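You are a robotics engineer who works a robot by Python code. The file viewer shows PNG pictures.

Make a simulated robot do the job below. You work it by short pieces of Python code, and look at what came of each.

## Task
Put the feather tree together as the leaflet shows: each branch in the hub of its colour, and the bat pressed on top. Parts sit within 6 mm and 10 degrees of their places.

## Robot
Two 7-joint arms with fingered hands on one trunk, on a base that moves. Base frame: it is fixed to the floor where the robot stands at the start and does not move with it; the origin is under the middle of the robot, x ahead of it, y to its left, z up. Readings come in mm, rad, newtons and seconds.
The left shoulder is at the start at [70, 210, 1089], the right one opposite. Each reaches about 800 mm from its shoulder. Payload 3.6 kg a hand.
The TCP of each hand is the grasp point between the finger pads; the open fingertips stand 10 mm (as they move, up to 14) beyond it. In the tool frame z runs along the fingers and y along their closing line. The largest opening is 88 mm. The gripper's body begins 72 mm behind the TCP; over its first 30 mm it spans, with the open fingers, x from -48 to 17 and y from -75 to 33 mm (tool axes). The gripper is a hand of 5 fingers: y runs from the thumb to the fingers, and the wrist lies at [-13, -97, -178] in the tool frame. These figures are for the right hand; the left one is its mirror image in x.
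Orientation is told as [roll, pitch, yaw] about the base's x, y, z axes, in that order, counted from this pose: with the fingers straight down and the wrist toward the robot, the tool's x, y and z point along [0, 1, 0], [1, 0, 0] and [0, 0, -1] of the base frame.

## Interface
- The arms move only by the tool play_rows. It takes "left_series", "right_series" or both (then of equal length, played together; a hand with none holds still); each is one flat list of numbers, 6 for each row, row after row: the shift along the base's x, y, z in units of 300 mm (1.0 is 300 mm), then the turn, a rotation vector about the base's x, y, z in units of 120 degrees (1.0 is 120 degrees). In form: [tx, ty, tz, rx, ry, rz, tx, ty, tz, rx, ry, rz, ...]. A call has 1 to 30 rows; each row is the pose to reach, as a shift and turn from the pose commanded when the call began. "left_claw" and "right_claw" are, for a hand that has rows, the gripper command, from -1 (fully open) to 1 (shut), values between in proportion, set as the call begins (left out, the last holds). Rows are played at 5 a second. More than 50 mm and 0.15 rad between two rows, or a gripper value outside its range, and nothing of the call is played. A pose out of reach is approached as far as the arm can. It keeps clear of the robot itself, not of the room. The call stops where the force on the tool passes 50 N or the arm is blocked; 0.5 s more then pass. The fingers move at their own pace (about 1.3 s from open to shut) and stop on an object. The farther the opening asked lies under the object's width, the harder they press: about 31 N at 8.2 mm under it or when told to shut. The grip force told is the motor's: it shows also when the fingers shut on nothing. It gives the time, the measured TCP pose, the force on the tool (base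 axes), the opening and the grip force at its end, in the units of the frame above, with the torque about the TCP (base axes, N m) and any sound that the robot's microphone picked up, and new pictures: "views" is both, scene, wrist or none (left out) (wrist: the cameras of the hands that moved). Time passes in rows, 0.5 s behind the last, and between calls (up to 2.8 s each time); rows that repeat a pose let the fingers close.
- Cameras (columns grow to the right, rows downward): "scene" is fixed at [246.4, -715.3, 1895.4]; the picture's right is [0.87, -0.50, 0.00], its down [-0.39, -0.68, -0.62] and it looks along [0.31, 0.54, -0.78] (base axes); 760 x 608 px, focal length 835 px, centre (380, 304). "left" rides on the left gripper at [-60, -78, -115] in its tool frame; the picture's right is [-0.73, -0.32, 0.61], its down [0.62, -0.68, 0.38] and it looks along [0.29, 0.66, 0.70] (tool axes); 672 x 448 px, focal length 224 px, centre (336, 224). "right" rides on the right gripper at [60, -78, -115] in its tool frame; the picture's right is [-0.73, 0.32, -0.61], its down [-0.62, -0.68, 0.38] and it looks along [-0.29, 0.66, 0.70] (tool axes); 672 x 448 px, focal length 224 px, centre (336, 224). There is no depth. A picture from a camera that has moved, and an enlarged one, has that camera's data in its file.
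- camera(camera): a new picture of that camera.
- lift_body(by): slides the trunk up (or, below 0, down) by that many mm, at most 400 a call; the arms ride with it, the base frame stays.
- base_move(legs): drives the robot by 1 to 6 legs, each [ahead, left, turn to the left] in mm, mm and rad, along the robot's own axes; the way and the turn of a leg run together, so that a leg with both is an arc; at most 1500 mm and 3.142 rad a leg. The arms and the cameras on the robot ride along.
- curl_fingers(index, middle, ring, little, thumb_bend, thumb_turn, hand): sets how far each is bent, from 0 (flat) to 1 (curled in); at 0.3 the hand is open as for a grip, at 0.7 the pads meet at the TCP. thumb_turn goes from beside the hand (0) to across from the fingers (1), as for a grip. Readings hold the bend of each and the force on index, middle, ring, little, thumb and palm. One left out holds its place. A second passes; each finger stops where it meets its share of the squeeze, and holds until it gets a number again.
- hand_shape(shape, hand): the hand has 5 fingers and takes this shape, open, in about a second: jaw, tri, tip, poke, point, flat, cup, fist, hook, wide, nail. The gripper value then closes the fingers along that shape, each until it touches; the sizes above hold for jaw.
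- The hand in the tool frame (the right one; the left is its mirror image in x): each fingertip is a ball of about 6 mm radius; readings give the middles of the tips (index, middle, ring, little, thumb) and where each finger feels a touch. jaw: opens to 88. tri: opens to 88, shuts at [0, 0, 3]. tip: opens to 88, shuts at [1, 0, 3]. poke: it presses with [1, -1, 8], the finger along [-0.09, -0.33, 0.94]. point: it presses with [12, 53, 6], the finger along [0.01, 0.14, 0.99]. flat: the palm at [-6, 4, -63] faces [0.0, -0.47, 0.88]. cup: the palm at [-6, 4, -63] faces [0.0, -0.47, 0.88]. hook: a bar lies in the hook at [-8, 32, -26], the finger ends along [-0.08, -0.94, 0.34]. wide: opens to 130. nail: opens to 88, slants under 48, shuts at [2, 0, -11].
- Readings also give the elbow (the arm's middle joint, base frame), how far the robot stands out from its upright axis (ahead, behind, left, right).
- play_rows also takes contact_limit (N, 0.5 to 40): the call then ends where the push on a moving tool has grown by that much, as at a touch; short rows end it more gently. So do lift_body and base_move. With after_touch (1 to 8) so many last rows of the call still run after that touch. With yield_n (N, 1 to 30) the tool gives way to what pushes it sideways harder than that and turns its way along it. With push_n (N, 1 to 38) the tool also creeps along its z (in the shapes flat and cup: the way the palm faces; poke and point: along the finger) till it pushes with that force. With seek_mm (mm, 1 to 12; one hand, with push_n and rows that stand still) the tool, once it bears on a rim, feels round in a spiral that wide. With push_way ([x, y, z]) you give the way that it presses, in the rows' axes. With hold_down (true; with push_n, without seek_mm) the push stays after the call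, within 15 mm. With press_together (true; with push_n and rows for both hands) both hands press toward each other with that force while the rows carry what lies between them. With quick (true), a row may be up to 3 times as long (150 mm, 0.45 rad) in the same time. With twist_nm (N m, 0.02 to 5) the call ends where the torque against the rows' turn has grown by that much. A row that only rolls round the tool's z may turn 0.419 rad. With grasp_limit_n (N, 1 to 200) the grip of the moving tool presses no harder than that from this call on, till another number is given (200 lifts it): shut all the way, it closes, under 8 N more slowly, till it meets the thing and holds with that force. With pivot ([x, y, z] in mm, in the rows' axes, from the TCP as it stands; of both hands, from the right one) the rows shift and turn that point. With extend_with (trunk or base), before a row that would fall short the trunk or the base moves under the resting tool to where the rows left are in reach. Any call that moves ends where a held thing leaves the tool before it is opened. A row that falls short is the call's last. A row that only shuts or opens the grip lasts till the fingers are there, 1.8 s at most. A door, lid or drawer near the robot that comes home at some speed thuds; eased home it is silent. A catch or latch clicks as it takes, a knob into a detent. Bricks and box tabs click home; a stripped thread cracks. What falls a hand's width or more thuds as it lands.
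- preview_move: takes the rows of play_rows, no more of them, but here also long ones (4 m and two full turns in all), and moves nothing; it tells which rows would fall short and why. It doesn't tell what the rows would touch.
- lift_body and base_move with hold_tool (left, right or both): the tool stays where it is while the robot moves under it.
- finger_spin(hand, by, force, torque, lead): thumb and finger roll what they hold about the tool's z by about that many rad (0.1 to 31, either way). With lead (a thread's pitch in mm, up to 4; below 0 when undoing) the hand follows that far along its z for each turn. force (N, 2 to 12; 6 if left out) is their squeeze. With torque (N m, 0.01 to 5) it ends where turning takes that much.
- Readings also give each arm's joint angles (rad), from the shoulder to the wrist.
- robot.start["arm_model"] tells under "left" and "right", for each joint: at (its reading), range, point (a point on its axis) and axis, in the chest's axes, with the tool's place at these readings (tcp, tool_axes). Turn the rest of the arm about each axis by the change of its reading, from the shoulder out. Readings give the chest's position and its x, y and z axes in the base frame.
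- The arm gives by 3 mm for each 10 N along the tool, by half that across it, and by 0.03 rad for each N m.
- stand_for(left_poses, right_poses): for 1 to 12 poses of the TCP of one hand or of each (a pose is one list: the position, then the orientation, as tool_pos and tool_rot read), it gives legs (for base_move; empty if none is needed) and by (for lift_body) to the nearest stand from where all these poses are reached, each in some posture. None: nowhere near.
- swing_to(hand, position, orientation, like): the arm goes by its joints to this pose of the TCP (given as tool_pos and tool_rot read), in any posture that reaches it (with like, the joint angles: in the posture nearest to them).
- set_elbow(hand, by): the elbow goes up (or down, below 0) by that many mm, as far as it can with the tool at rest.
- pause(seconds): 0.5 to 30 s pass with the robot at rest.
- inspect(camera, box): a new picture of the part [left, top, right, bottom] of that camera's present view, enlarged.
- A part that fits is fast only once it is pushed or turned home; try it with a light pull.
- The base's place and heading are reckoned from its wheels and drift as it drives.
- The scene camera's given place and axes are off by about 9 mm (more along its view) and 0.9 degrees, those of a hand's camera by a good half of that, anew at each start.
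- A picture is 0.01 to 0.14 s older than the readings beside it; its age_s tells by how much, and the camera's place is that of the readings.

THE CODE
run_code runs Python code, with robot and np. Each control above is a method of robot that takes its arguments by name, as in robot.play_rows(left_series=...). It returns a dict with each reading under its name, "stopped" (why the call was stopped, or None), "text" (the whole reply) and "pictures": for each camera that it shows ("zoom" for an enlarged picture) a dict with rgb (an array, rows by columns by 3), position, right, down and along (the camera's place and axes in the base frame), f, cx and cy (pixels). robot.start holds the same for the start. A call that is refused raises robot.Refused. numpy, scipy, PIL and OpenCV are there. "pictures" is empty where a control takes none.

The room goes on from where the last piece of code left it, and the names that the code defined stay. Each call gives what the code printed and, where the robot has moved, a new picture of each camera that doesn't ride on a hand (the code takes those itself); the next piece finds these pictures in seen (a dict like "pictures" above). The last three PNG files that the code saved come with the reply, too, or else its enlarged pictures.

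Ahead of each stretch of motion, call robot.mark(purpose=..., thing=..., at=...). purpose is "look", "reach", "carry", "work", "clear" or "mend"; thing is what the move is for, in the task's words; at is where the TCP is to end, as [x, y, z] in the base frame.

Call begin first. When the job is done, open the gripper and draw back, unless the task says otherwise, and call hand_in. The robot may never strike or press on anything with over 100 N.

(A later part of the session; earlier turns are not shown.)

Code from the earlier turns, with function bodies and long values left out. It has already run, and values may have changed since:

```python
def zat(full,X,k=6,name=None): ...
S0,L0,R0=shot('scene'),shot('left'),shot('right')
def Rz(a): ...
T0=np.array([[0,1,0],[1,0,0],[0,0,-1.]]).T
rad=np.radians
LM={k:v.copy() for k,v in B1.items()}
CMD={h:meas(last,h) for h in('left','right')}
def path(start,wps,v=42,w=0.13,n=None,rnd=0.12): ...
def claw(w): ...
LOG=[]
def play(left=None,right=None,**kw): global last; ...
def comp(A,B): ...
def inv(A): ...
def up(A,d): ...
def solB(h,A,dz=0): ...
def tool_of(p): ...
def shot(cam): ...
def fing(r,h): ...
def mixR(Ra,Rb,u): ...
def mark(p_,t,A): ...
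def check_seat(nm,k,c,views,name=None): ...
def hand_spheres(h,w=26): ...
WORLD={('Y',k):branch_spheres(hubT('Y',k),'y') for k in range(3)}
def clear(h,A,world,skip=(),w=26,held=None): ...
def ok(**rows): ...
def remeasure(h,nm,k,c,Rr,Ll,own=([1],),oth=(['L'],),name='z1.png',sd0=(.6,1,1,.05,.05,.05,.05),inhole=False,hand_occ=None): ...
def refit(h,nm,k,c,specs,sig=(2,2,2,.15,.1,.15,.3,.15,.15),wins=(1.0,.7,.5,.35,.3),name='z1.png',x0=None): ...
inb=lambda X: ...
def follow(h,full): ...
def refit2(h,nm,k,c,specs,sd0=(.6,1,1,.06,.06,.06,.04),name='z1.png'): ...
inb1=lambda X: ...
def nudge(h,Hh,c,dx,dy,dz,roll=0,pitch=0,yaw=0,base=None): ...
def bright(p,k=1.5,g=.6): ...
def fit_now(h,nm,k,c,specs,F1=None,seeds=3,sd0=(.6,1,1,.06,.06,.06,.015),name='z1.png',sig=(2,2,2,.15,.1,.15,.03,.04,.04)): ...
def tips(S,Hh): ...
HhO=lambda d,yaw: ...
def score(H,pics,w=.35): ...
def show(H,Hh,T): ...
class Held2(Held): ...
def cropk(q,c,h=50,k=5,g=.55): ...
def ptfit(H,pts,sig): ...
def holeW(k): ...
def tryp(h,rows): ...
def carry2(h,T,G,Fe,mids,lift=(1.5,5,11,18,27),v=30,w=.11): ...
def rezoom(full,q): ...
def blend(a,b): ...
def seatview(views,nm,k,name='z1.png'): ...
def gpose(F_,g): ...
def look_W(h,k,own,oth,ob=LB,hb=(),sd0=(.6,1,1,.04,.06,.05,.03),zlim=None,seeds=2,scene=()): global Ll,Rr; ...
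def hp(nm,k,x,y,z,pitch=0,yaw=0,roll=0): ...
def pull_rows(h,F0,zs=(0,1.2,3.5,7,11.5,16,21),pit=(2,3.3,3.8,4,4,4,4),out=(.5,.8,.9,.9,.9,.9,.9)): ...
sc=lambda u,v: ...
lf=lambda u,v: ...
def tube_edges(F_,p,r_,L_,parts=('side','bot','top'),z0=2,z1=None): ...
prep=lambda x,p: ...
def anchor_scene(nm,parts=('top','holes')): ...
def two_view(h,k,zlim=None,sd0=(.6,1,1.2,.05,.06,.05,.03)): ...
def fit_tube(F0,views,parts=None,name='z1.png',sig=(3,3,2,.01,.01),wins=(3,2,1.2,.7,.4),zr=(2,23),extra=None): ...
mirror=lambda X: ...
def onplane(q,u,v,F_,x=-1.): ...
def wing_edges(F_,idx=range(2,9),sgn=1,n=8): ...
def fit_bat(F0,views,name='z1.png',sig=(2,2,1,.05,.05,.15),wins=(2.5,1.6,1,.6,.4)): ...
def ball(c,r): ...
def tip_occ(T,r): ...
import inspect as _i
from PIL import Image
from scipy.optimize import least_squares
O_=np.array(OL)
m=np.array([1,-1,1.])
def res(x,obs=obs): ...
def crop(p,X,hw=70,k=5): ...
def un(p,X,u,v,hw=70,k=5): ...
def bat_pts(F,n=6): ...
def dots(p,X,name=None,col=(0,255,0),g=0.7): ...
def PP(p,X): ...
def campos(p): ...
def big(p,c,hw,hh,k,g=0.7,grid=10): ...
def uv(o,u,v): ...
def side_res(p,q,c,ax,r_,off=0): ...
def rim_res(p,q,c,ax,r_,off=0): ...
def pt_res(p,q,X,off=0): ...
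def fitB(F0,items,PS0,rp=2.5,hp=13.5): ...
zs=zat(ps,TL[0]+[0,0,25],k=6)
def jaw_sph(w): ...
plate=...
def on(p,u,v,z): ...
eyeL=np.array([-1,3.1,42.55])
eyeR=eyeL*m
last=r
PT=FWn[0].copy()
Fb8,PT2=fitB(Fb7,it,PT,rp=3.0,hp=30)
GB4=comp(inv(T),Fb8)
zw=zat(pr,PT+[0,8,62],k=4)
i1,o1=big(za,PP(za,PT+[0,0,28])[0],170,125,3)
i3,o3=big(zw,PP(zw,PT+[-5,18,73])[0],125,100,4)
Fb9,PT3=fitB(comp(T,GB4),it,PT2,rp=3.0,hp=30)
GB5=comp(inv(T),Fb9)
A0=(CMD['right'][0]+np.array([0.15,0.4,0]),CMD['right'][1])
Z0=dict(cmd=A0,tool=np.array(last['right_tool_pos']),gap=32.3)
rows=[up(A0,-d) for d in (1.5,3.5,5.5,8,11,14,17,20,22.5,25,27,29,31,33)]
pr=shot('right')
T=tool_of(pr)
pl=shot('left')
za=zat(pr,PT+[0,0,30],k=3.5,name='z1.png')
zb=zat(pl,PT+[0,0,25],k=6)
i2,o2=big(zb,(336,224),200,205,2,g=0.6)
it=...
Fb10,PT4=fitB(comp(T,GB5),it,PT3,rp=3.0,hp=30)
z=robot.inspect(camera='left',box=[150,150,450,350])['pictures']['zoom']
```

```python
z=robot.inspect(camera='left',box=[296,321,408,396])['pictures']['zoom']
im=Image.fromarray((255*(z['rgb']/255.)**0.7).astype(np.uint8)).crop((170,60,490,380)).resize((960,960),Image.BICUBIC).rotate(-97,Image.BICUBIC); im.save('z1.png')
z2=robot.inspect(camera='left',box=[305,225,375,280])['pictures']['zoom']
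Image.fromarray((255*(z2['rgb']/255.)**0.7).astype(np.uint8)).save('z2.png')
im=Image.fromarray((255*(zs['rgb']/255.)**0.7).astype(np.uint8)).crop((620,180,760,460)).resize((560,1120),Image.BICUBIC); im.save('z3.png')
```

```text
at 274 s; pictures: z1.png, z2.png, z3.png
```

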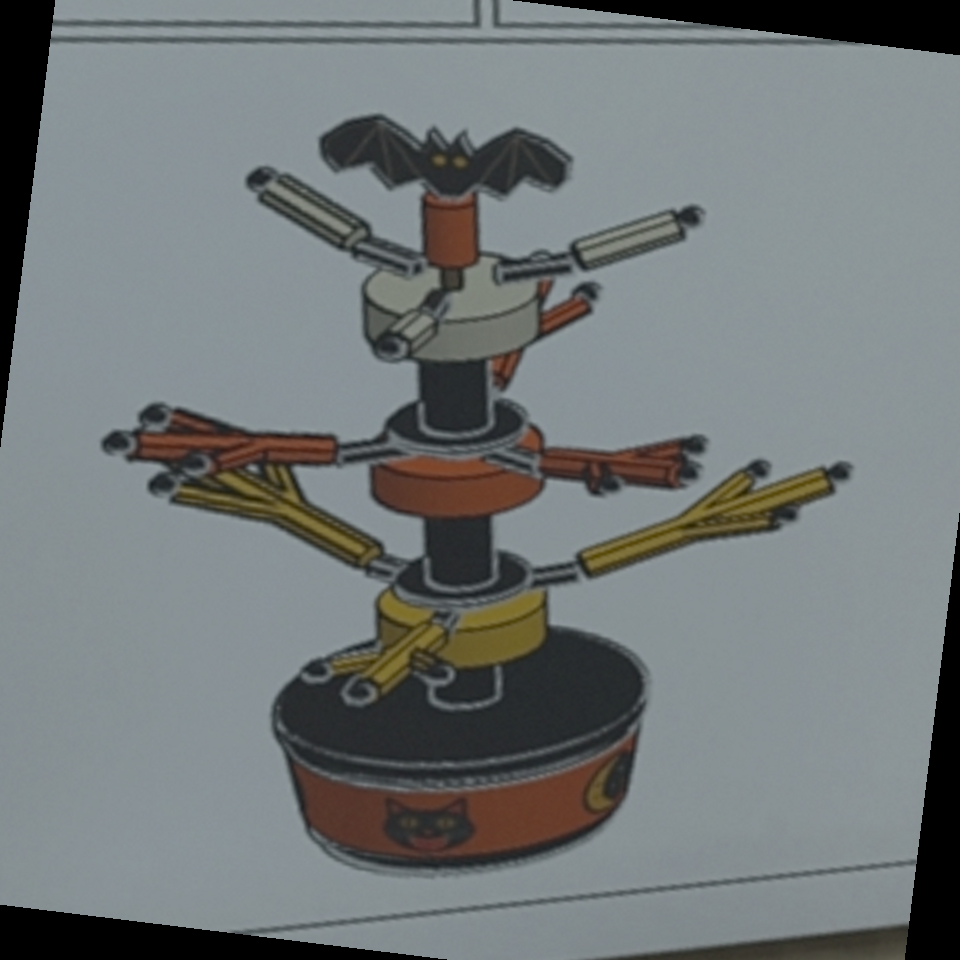

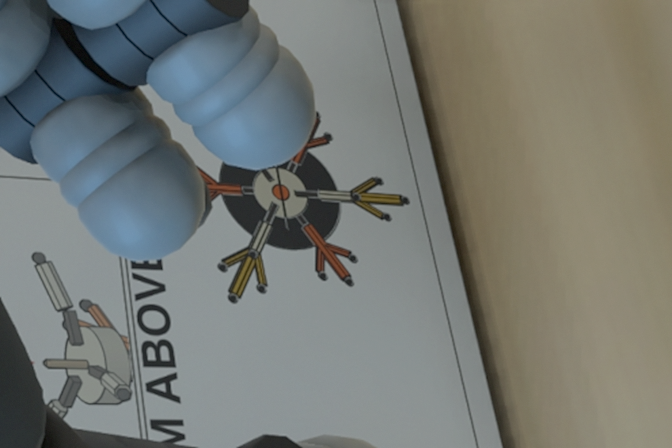

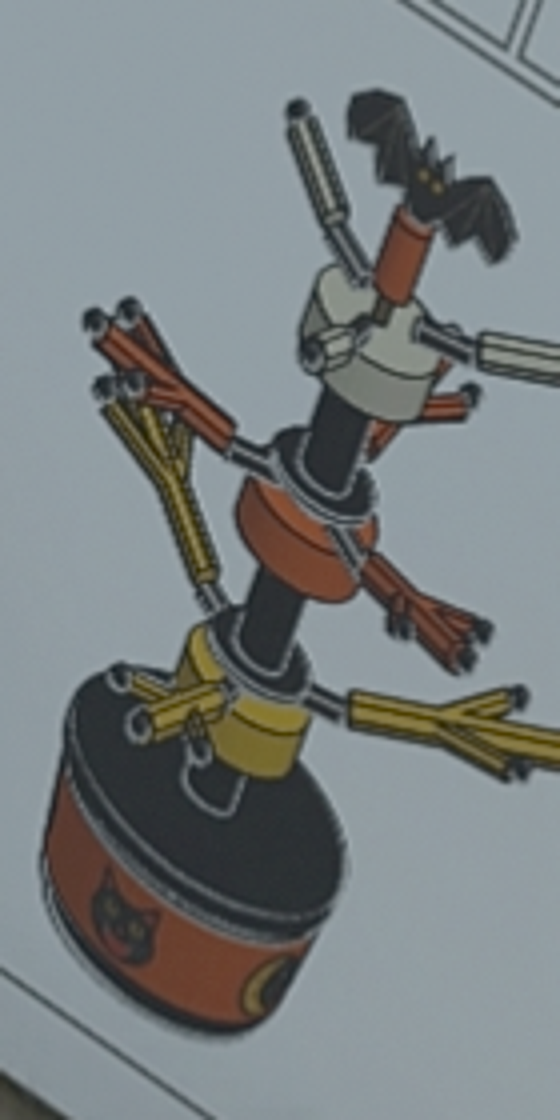

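```python
S=CMD['right']
E_=(np.array([590,-270,1105.]),Rz(rad(30))@T0)
W1=up(S,44); W2=(W1[0]+np.array([-6,-45,14.]),mixR(S[1],E_[1],0.25))
rows=[up(S,0.6),up(S,1.5)]+path(up(S,1.5),[W1,W2,E_],v=32,w=0.1)
PWb=Fb10[0]+plate@Fb10[1].T
for B in rows:
    Sp=np.array(hand_spheres('right',32)); C=B[0]+Sp[:,:3]@B[1].T
    D=np.linalg.norm(C[:,None]-PWb[None],axis=2)-Sp[:,3:4]
    print(B[0].round(0),'bat',D.min().round(1),int(D.min(1).argmin()),'tree',clear('right',B,WORLD,w=32)[0])
ok(right=rows)
```

```text
[ 632.  -58. 1058.] bat 11.5 2 tree 19.4
[ 632.  -58. 1059.] bat 12.2 2 tree 20.1
[ 632.  -58. 1069.] bat 14.2 2 tree 28.5
[ 632.  -62. 1098.] bat 24.2 2 tree 55.5
[ 628.  -87. 1110.] bat 32.7 0 tree 71.9
[ 623. -117. 1114.] bat 41.1 0 tree 84.2
[ 617. -148. 1113.] bat 57.2 0 tree 94.4
[ 610. -178. 1111.] bat 79.7 0 tree 106.8
[ 603. -209. 1109.] bat 105.8 3 tree 125.3
[ 597. -239. 1107.] bat 132.2 3 tree 147.0
[ 592. -262. 1105.] bat 153.1 3 tree 158.2
[ 590. -270. 1105.] bat 160.2 3 tree 161.5
right hand would fall short: row 6, 7, 8, 9, 10, 11, 12 (row 6: joint 4 at its end (1 is at the shoulder); short by 5.0 mm and 0.0 rad; the last pose is in reach with the trunk moved by -150.0 mm; with extend_with the robot looks for a place from which the rows are in reach)
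Traceback (most recent call last):
  File "code261", line 10, in <module>
    ok(right=rows)
    ~~^^^^^^^^^^^^
  File "code109", line 6, in ok
    rp=robot.preview_move(**{h+'_series':series(h,v) for h,v in both(rows).items()});t=rp['text'].split('\n')[0];print(t);assert t.startswith('every row is in reach'),rp['text']
                                                                                                                                 ~~~~~~~~~~~~^^^^^^^^^^^^^^^^^^^^^^^^^
AssertionError: right hand would fall short: row 6, 7, 8, 9, 10, 11, 12 (row 6: joint 4 at its end (1 is at the shoulder); short by 5.0 mm and 0.0 rad; the last pose is in reach with the trunk moved by -150.0 mm; with extend_with the robot looks for a place from which the rows are in reach)
right fingertips at the last pose, as now bent (base frame): [[588.0, -261.0, 1100.0], [596.0, -275.0, 1101.0], [596.0, -289.0, 1159.0], [601.0, -298.0, 1164.0], [585.0, -272.0, 1102.0]]
at 274 s; pictures: scene
```

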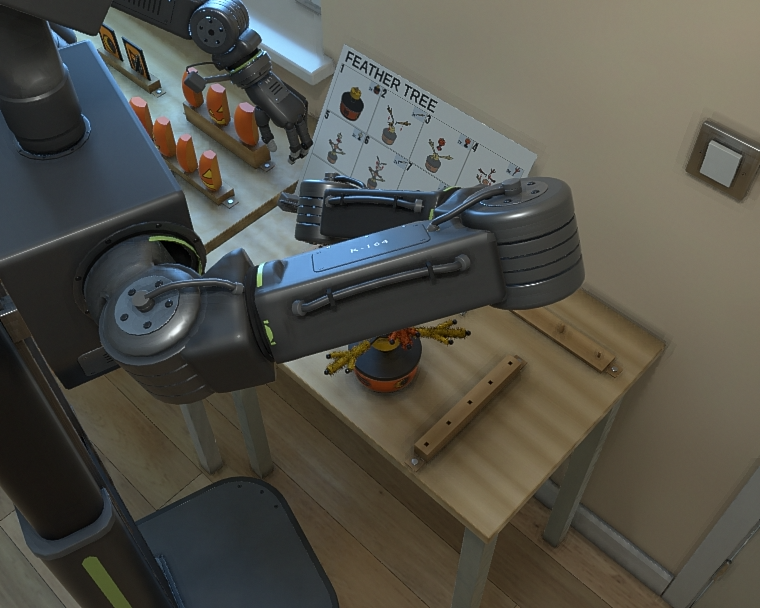

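```python
best=None
for E0,yw,dx in [((670,-300,1060),45,12),((690,-290,1065),40,18),((710,-280,1070),35,25)]:
    E_=(np.array(E0,float),Rz(rad(yw))@T0)
    W1=up(S,40); W2=(W1[0]+np.array([dx,-45,6.]),mixR(S[1],E_[1],0.25))
    rows=[up(S,0.6),up(S,1.5)]+path(up(S,1.5),[W1,W2,E_],v=32,w=0.1)
    dd=[]
    for B in rows:
        Sp=np.array(hand_spheres('right',32)); C=B[0]+Sp[:,:3]@B[1].T
        D=np.linalg.norm(C[:,None]-PWb[None],axis=2)-Sp[:,3:4]
        dd.append((round(D.min()),round(clear('right',B,WORLD,w=32)[0])))
    t=tryp('right',rows); print(E0,t[:120],dd, solB('right',E_)[0])
    if best is None and t.startswith('every'): best=(rows,E_)
```

```text
(670, -300, 1060) every row is in reach [(12, 19), (12, 20), (14, 28), (21, 52), (28, 67), (35, 67), (48, 65), (71, 73), (97, 90), (123, 111), (150, 134), (170, 153), (177, 159)] 0.37270687928523794
(690, -290, 1065) every row is in reach [(12, 19), (12, 20), (14, 28), (20, 52), (27, 66), (38, 66), (51, 63), (72, 70), (97, 85), (124, 106), (150, 130), (170, 148), (177, 154)] 0.39813720113589923
(710, -280, 1070) every row is in reach [(12, 19), (12, 20), (14, 28), (20, 51), (24, 64), (38, 66), (55, 63), (75, 69), (99, 83), (125, 104), (153, 127), (173, 146), (180, 152)] 0.4299688734118199
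at 274 s; pictures: scene
```

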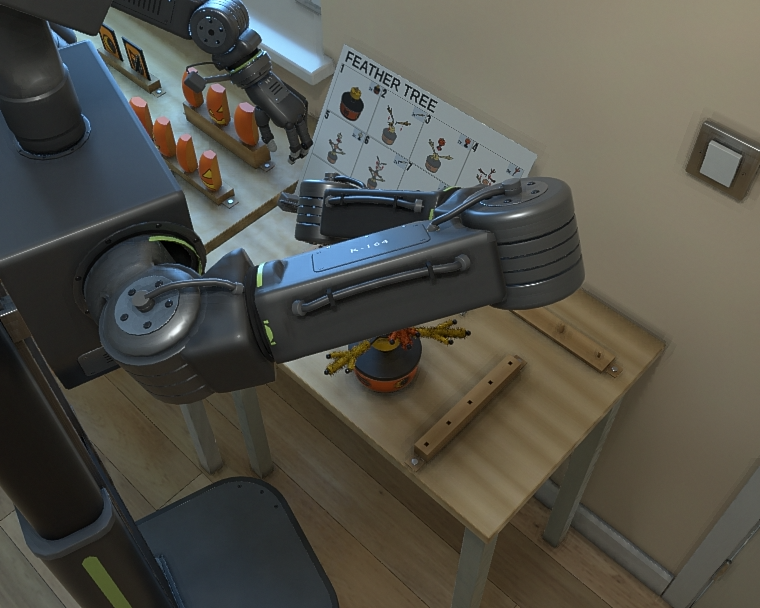

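```python
rows,E_=best; rows=[up(S,0.2)]+rows
mark('clear','bat',E_)
r=play(right=rows,right_claw=claw(34)); fing(last,'right'); print([l for l in last['text'].split('\n') if 'heard' in l])
pl=shot('left'); ps=shot('scene'); pr=shot('right')
zb=zat(pl,PT+[0,0,32],k=5); zc=zat(ps,PT+[0,0,-50],k=4)
dots(zb,bat_pts(Fb10,3),'z1.png'); Image.fromarray((255*(zc['rgb']/255.)**0.75).astype(np.uint8)).save('z2.png'); Image.fromarray(pr['rgb']).save('z3.png')
```

```text
right rows 14 miss [-1.4  1.2 -1.3] [-0.32 -0.41  0.15] F [-0.6, 0.6, 0.0] T [-0.02, -0.02, 0.02] w 33.7 0.1 q [1.845, 1.365, -2.143, 2.162, 1.419, -0.637, 0.026]
t 280.1 stopped None chest z 1313.2 ["right joints allow a turn about the tool's z of: [2.618, -2.094]"]
right tips [[8.5, 22.8, 3.6], [-7.8, 22.8, 3.1], [0.0, -24.3, 2.5]] ff [0.0, 0.1, 0.0, 0.0, 0.1, 0.0] touch None
[]
at 280 s; pictures: scene, z1.png, z2.png, z3.png
```

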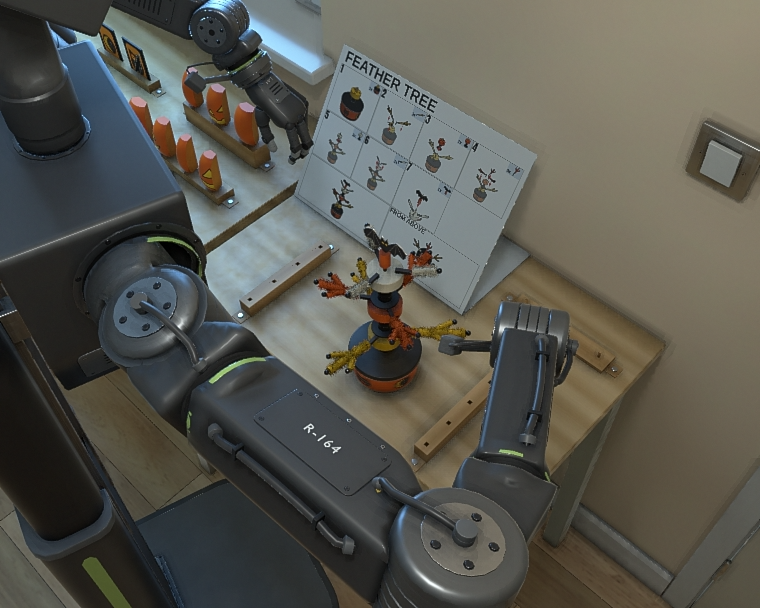

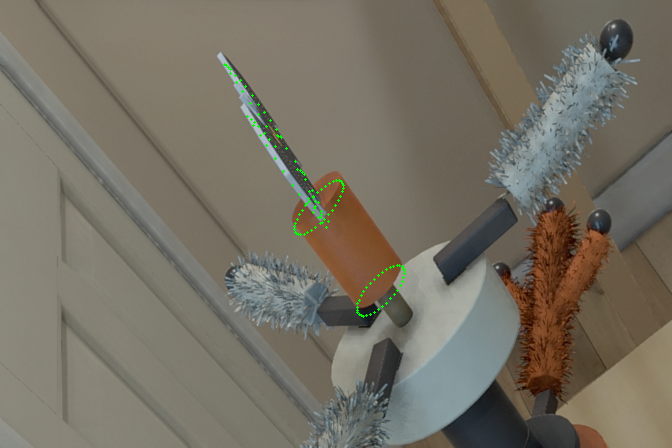

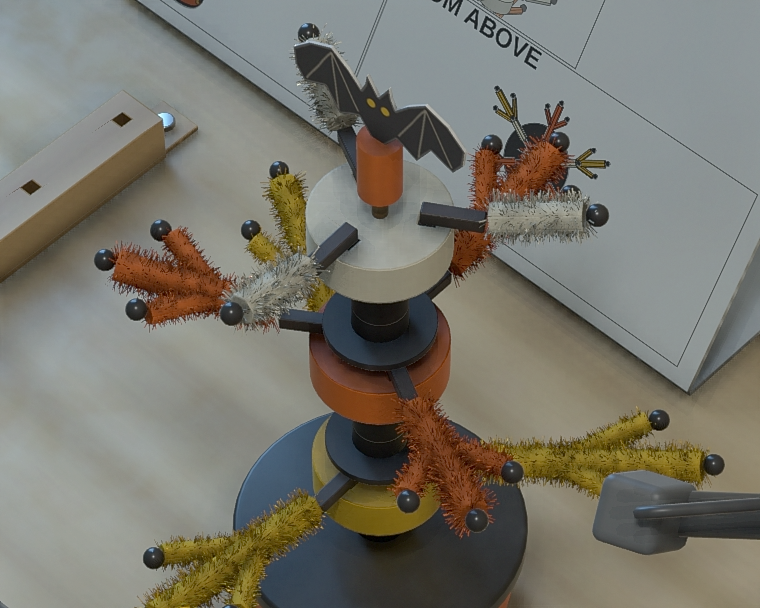

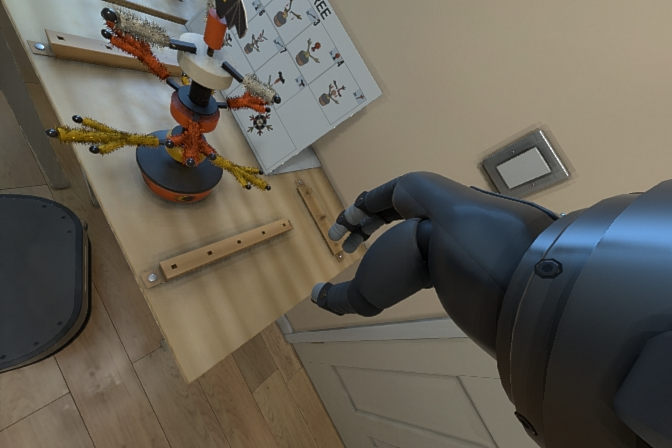

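```python
zb=zat(pl,PT+[0,0,25],k=6); i2,o2=big(zb,(336,224),200,205,2,g=0.6); i2.save('z1.png')
zc=zat(ps,PT+[0,0,35],k=6); i3,o3=big(zc,PP(zc,PT+[0,0,35])[0],150,150,3); i3.save('z2.png')
za=zat(pr,PT+[0,0,-80],k=2.2); Image.fromarray((255*(za['rgb']/255.)**0.75).astype(np.uint8)).resize((1344,896),Image.BICUBIC).save('z3.png'); print(o2,o3)
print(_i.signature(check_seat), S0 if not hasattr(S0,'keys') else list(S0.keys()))
print({k:(np.round(v,1).tolist() if hasattr(v,'shape') else v) for k,v in LM.items()} if isinstance(LM,dict) else LM)
```

```text
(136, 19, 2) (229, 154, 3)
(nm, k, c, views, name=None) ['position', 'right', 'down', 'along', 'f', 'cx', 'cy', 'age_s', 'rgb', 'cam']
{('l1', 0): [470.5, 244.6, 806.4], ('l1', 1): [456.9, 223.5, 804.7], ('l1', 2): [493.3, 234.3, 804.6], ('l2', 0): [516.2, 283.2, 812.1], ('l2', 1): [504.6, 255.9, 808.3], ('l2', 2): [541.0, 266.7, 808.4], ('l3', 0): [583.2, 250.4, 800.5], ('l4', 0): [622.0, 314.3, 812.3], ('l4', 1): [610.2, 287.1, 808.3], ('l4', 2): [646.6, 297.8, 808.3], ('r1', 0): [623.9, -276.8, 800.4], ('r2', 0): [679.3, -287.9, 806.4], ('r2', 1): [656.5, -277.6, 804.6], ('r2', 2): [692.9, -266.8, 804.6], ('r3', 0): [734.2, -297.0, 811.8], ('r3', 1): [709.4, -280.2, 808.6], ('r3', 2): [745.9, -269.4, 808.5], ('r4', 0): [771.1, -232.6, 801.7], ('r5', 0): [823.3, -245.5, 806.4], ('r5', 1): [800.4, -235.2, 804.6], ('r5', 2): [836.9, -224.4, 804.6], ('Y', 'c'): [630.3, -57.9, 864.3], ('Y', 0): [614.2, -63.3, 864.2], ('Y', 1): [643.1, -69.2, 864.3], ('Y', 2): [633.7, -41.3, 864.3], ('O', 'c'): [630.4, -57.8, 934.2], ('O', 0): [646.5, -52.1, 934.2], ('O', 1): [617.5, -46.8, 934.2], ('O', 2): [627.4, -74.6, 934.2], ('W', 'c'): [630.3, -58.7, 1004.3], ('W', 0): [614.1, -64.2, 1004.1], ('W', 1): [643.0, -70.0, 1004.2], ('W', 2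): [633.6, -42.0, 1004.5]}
at 280 s; pictures: z1.png, z2.png, z3.png
```

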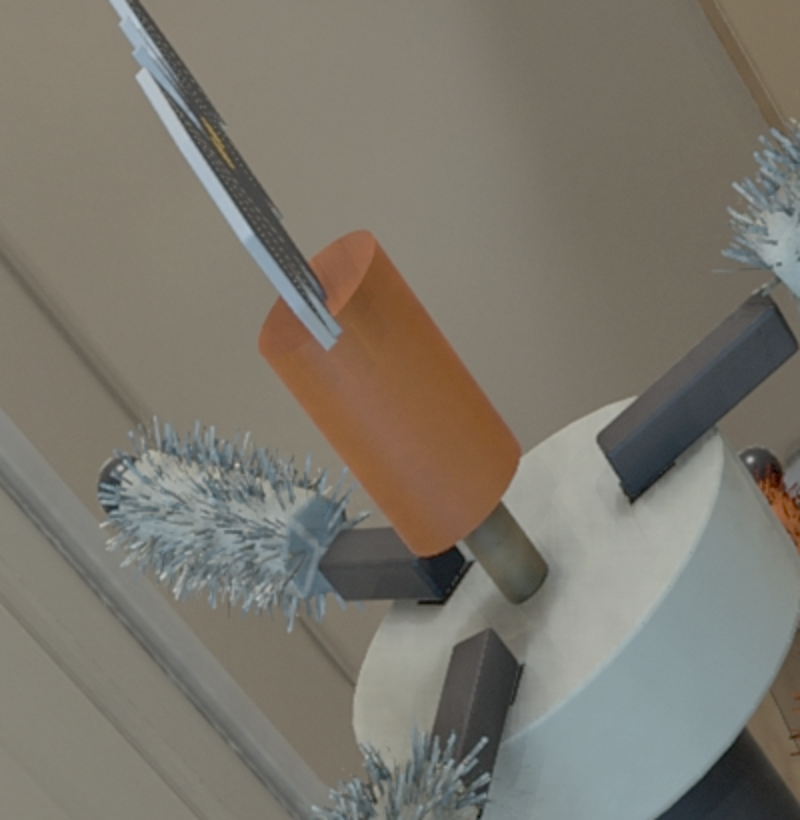

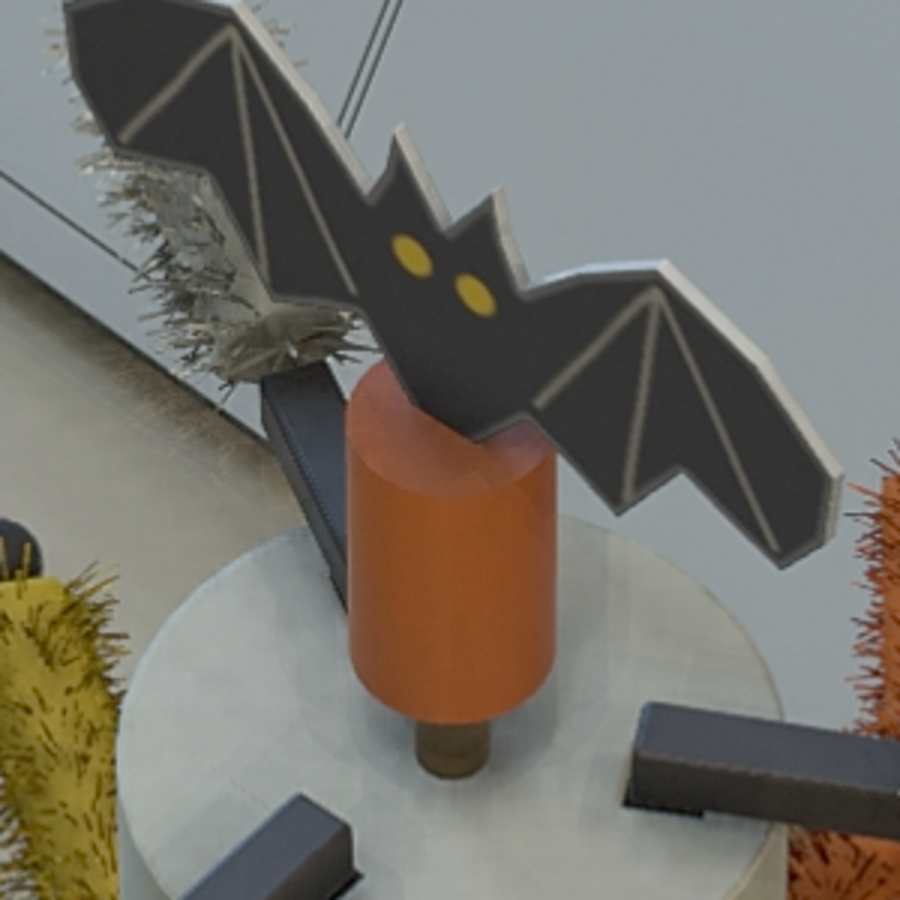

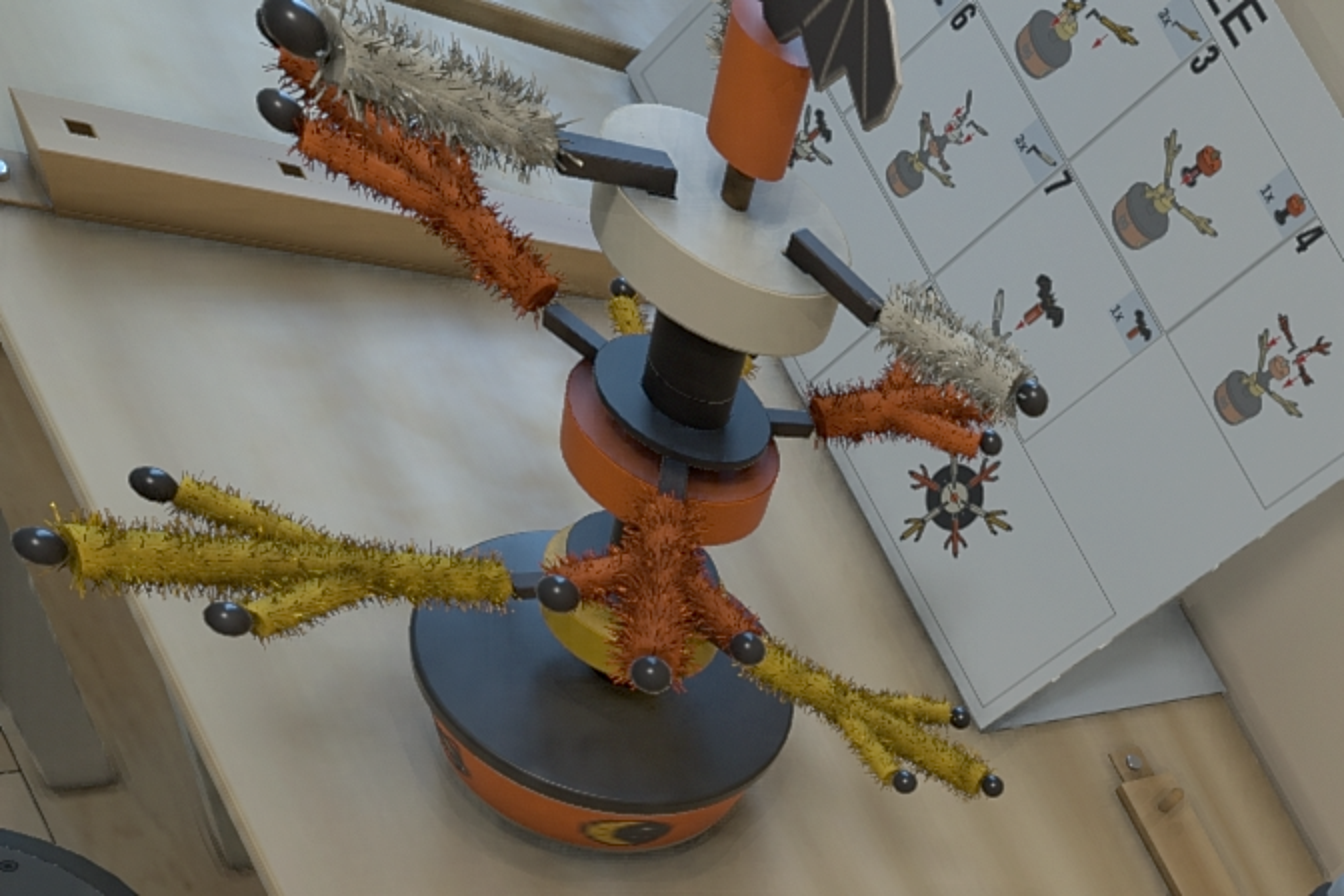

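```python
it=[('ts',zb,uv(o2,*q),0) for q in [(390,261),(445,337),(510,428),(283,383),(343,462),(403,540)]]+[('tb',zb,uv(o2,*q),0) for q in [(521,456),(503,498),(467,536),(430,555)]]
it+=[('ps',zb,uv(o2,*q),0) for q in [(510,511),(540,552),(473,556),(500,590)]]+[('pb',zb,uv(o2,*q),0) for q in [(548,571),(536,591),(518,602)]]
it+=[('bp',zb,uv(o2,*q),X) for q,X in [((144,70),O_[2]),((337,341),O_[6])]]
it+=[('bp',zc,uv(o3,*q),X) for q,X in [((412,256),eyeL),((476,295),eyeR),((113,150),O_[6]),((270,298),O_[8]),((660,274),O_[2]*m),((835,482),O_[4]*m),((781,569),O_[6]*m),((618,516),O_[8]*m),((680,475),O_[7]*m)]]
it+=[('ts',zc,uv(o3,*q),0) for q in [(346,450),(349,630),(557,470),(557,640)]]+[('tb',zc,uv(o3,*q),0) for q in [(375,698),(453,723),(530,698)]]+[('pb',zc,uv(o3,*q),0) for q in [(425,769),(453,779),(481,769)]]
Ff,PTf=fitB(Fb10,it,PT4,rp=3.0,hp=30)
z4=zat(ps,PT+[0,0,-80],k=3); Image.fromarray((255*(z4['rgb']/255.)**0.75).astype(np.uint8)).resize((1520,1216),Image.BICUBIC).save('z1.png')
```

```text
bat [ 630.95  -58.19 1017.41] axis [ 0. -0.  1.] yaw 19.7 pin [ 630.63  -57.35 1003.9 ] rel [ 0.32 -0.84 13.51] sd [0.13 0.22 0.17] cam offs [ 0.01  0.27 -0.31  0.48 -0.42  0.28]
[-0.4 -0.2 -0.  -0.   0.  -0.1 -0.3 -0.  -0.  -0.1 -0.   0.1 -0.  -0.3  0.4 -1.9 -0.2  0.3 -0.1 -0.1 -0.1  0.  -0.1  0.  -0.   0.2  0.1  0.3 -0.1 -0.  -0.2
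 -0.2  0.   0.   0.1 -0.1 -0.3  0.3 -0.1  0.1 -0.2 -0.3 -0.   0.1  0.   0.1 -1.4 -0.4  0.6 -0.1  0.   0.   0.   0.1 -0.1  0.1 -0.1  0.1]
at 280 s; pictures: z1.png
```

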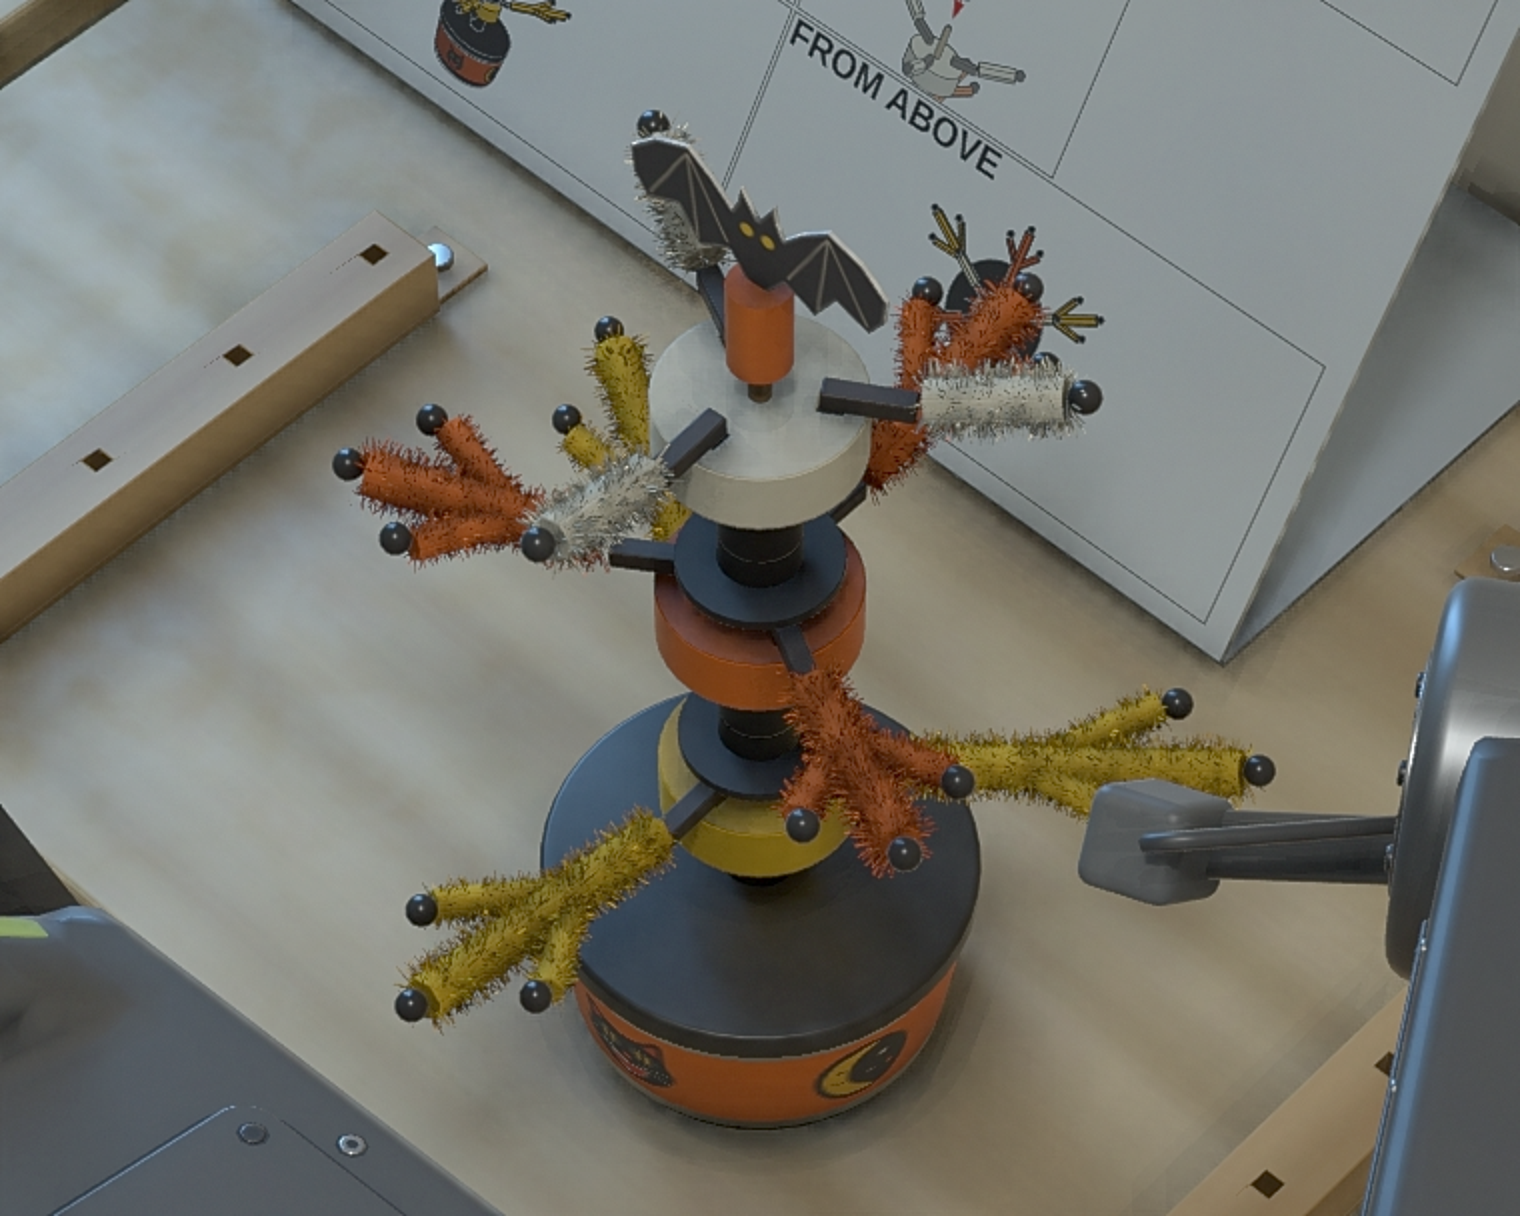

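```python
B_={'W':[(538,543),(1085,397),(653,122)],'O':[(1028,287),(347,464),(905,854)],'Y':[(411,1005),(1259,771),(609,329)]}
az0={'W':198.9,'O':18.9,'Y':198.9}; cz={'W':1004.2,'O':934.2,'Y':864.3}
for nm,L in B_.items():
    def f(x):
        out=[]
        for k,q in enumerate(L):
            a_=rad(az0[nm]+120*k); X=np.array([630.3+x[0]*np.cos(a_),-57.9+x[0]*np.sin(a_),cz[nm]+x[1]])
            out+=pt_res(z4,(q[0]/2,q[1]/2),X)
        return np.array(out)
    s=least_squares(f,[90,25.]); print(nm,'tip radius, height',s.x.round(1),'off by mm',np.linalg.norm(s.fun.reshape(3,2),axis=1).round(1))
print('left',last['left_tool_pos'],last['left_grip_width'],last['left_finger forces'],'right',last['right_tool_pos'],last['right_grip_width'])
print(sorted({l for r_ in LOG for l in r_['text'].split('\n') if l.startswith('heard')}), [(r_['clock'],l) for r_ in LOG for l in r_['text'].split('\n') if l.startswith('heard')])
d=np.abs(ps['rgb'].astype(float)-S0['rgb'].astype(float)).mean(2)
Image.fromarray(np.hstack([S0['rgb'],ps['rgb']])).save('z1.png') if S0['rgb'].shape==ps['rgb'].shape else None
Image.fromarray(np.hstack([robot.start['pictures']['scene']['rgb'],ps['rgb']])).save('z2.png')
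```

```text
W tip radius, height [75.9 16.3] off by mm [0.4 0.2 0.8]
O tip radius, height [102.1  21.6] off by mm [0.1 0.  0.1]
Y tip radius, height [126.2  26.6] off by mm [0.7 1.1 1.2]
left [600.3, 196.5, 1042.5] 27.1 [0.1, 0.0, 0.0, 0.1, 0.0, 0.0] right [668.6, -298.8, 1058.7] 33.7
['heard: snap'] [(274.4, 'heard: snap')]
at 280 s; pictures: z1.png, z2.png
```

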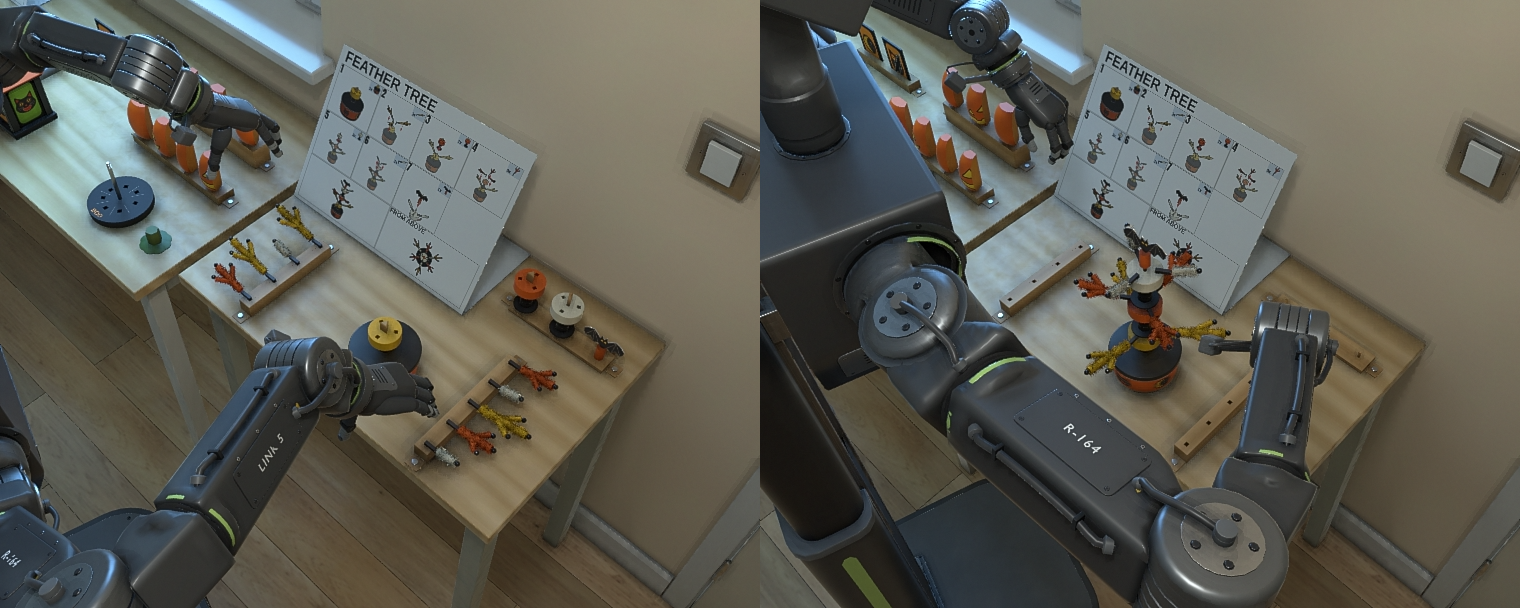

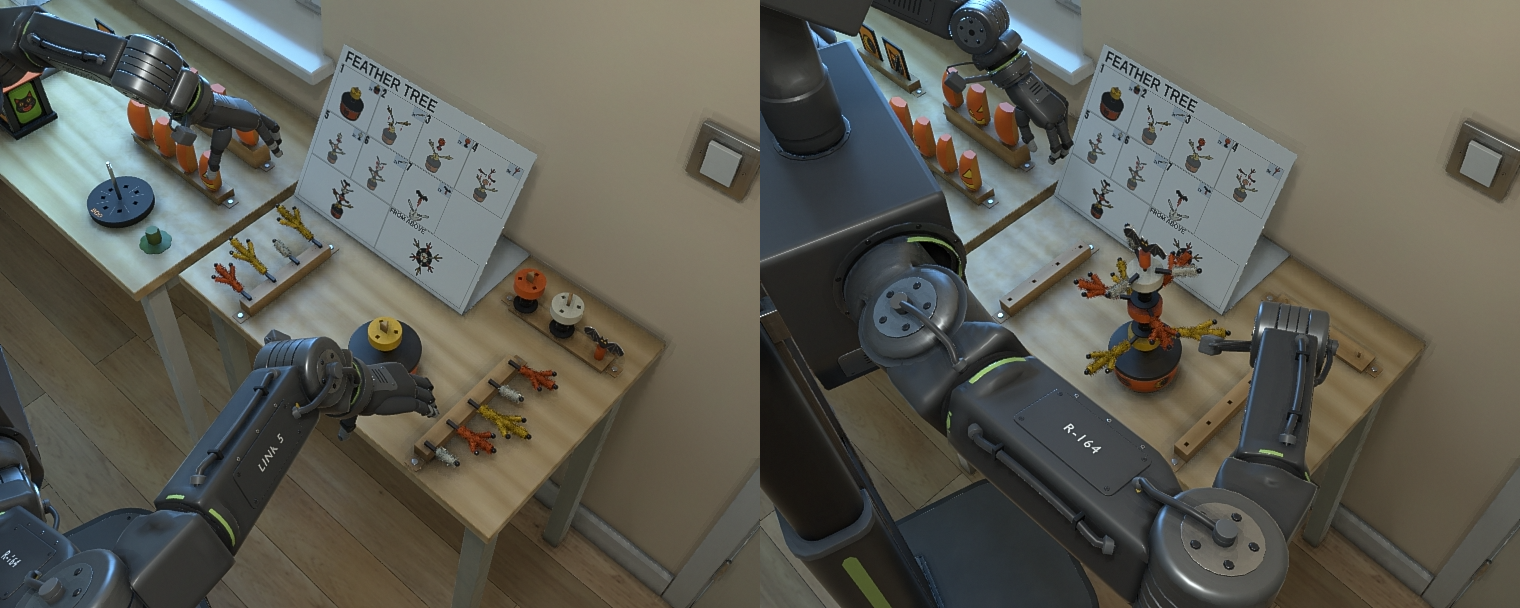

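Request:
hand_in()

```text
Handed in.
```

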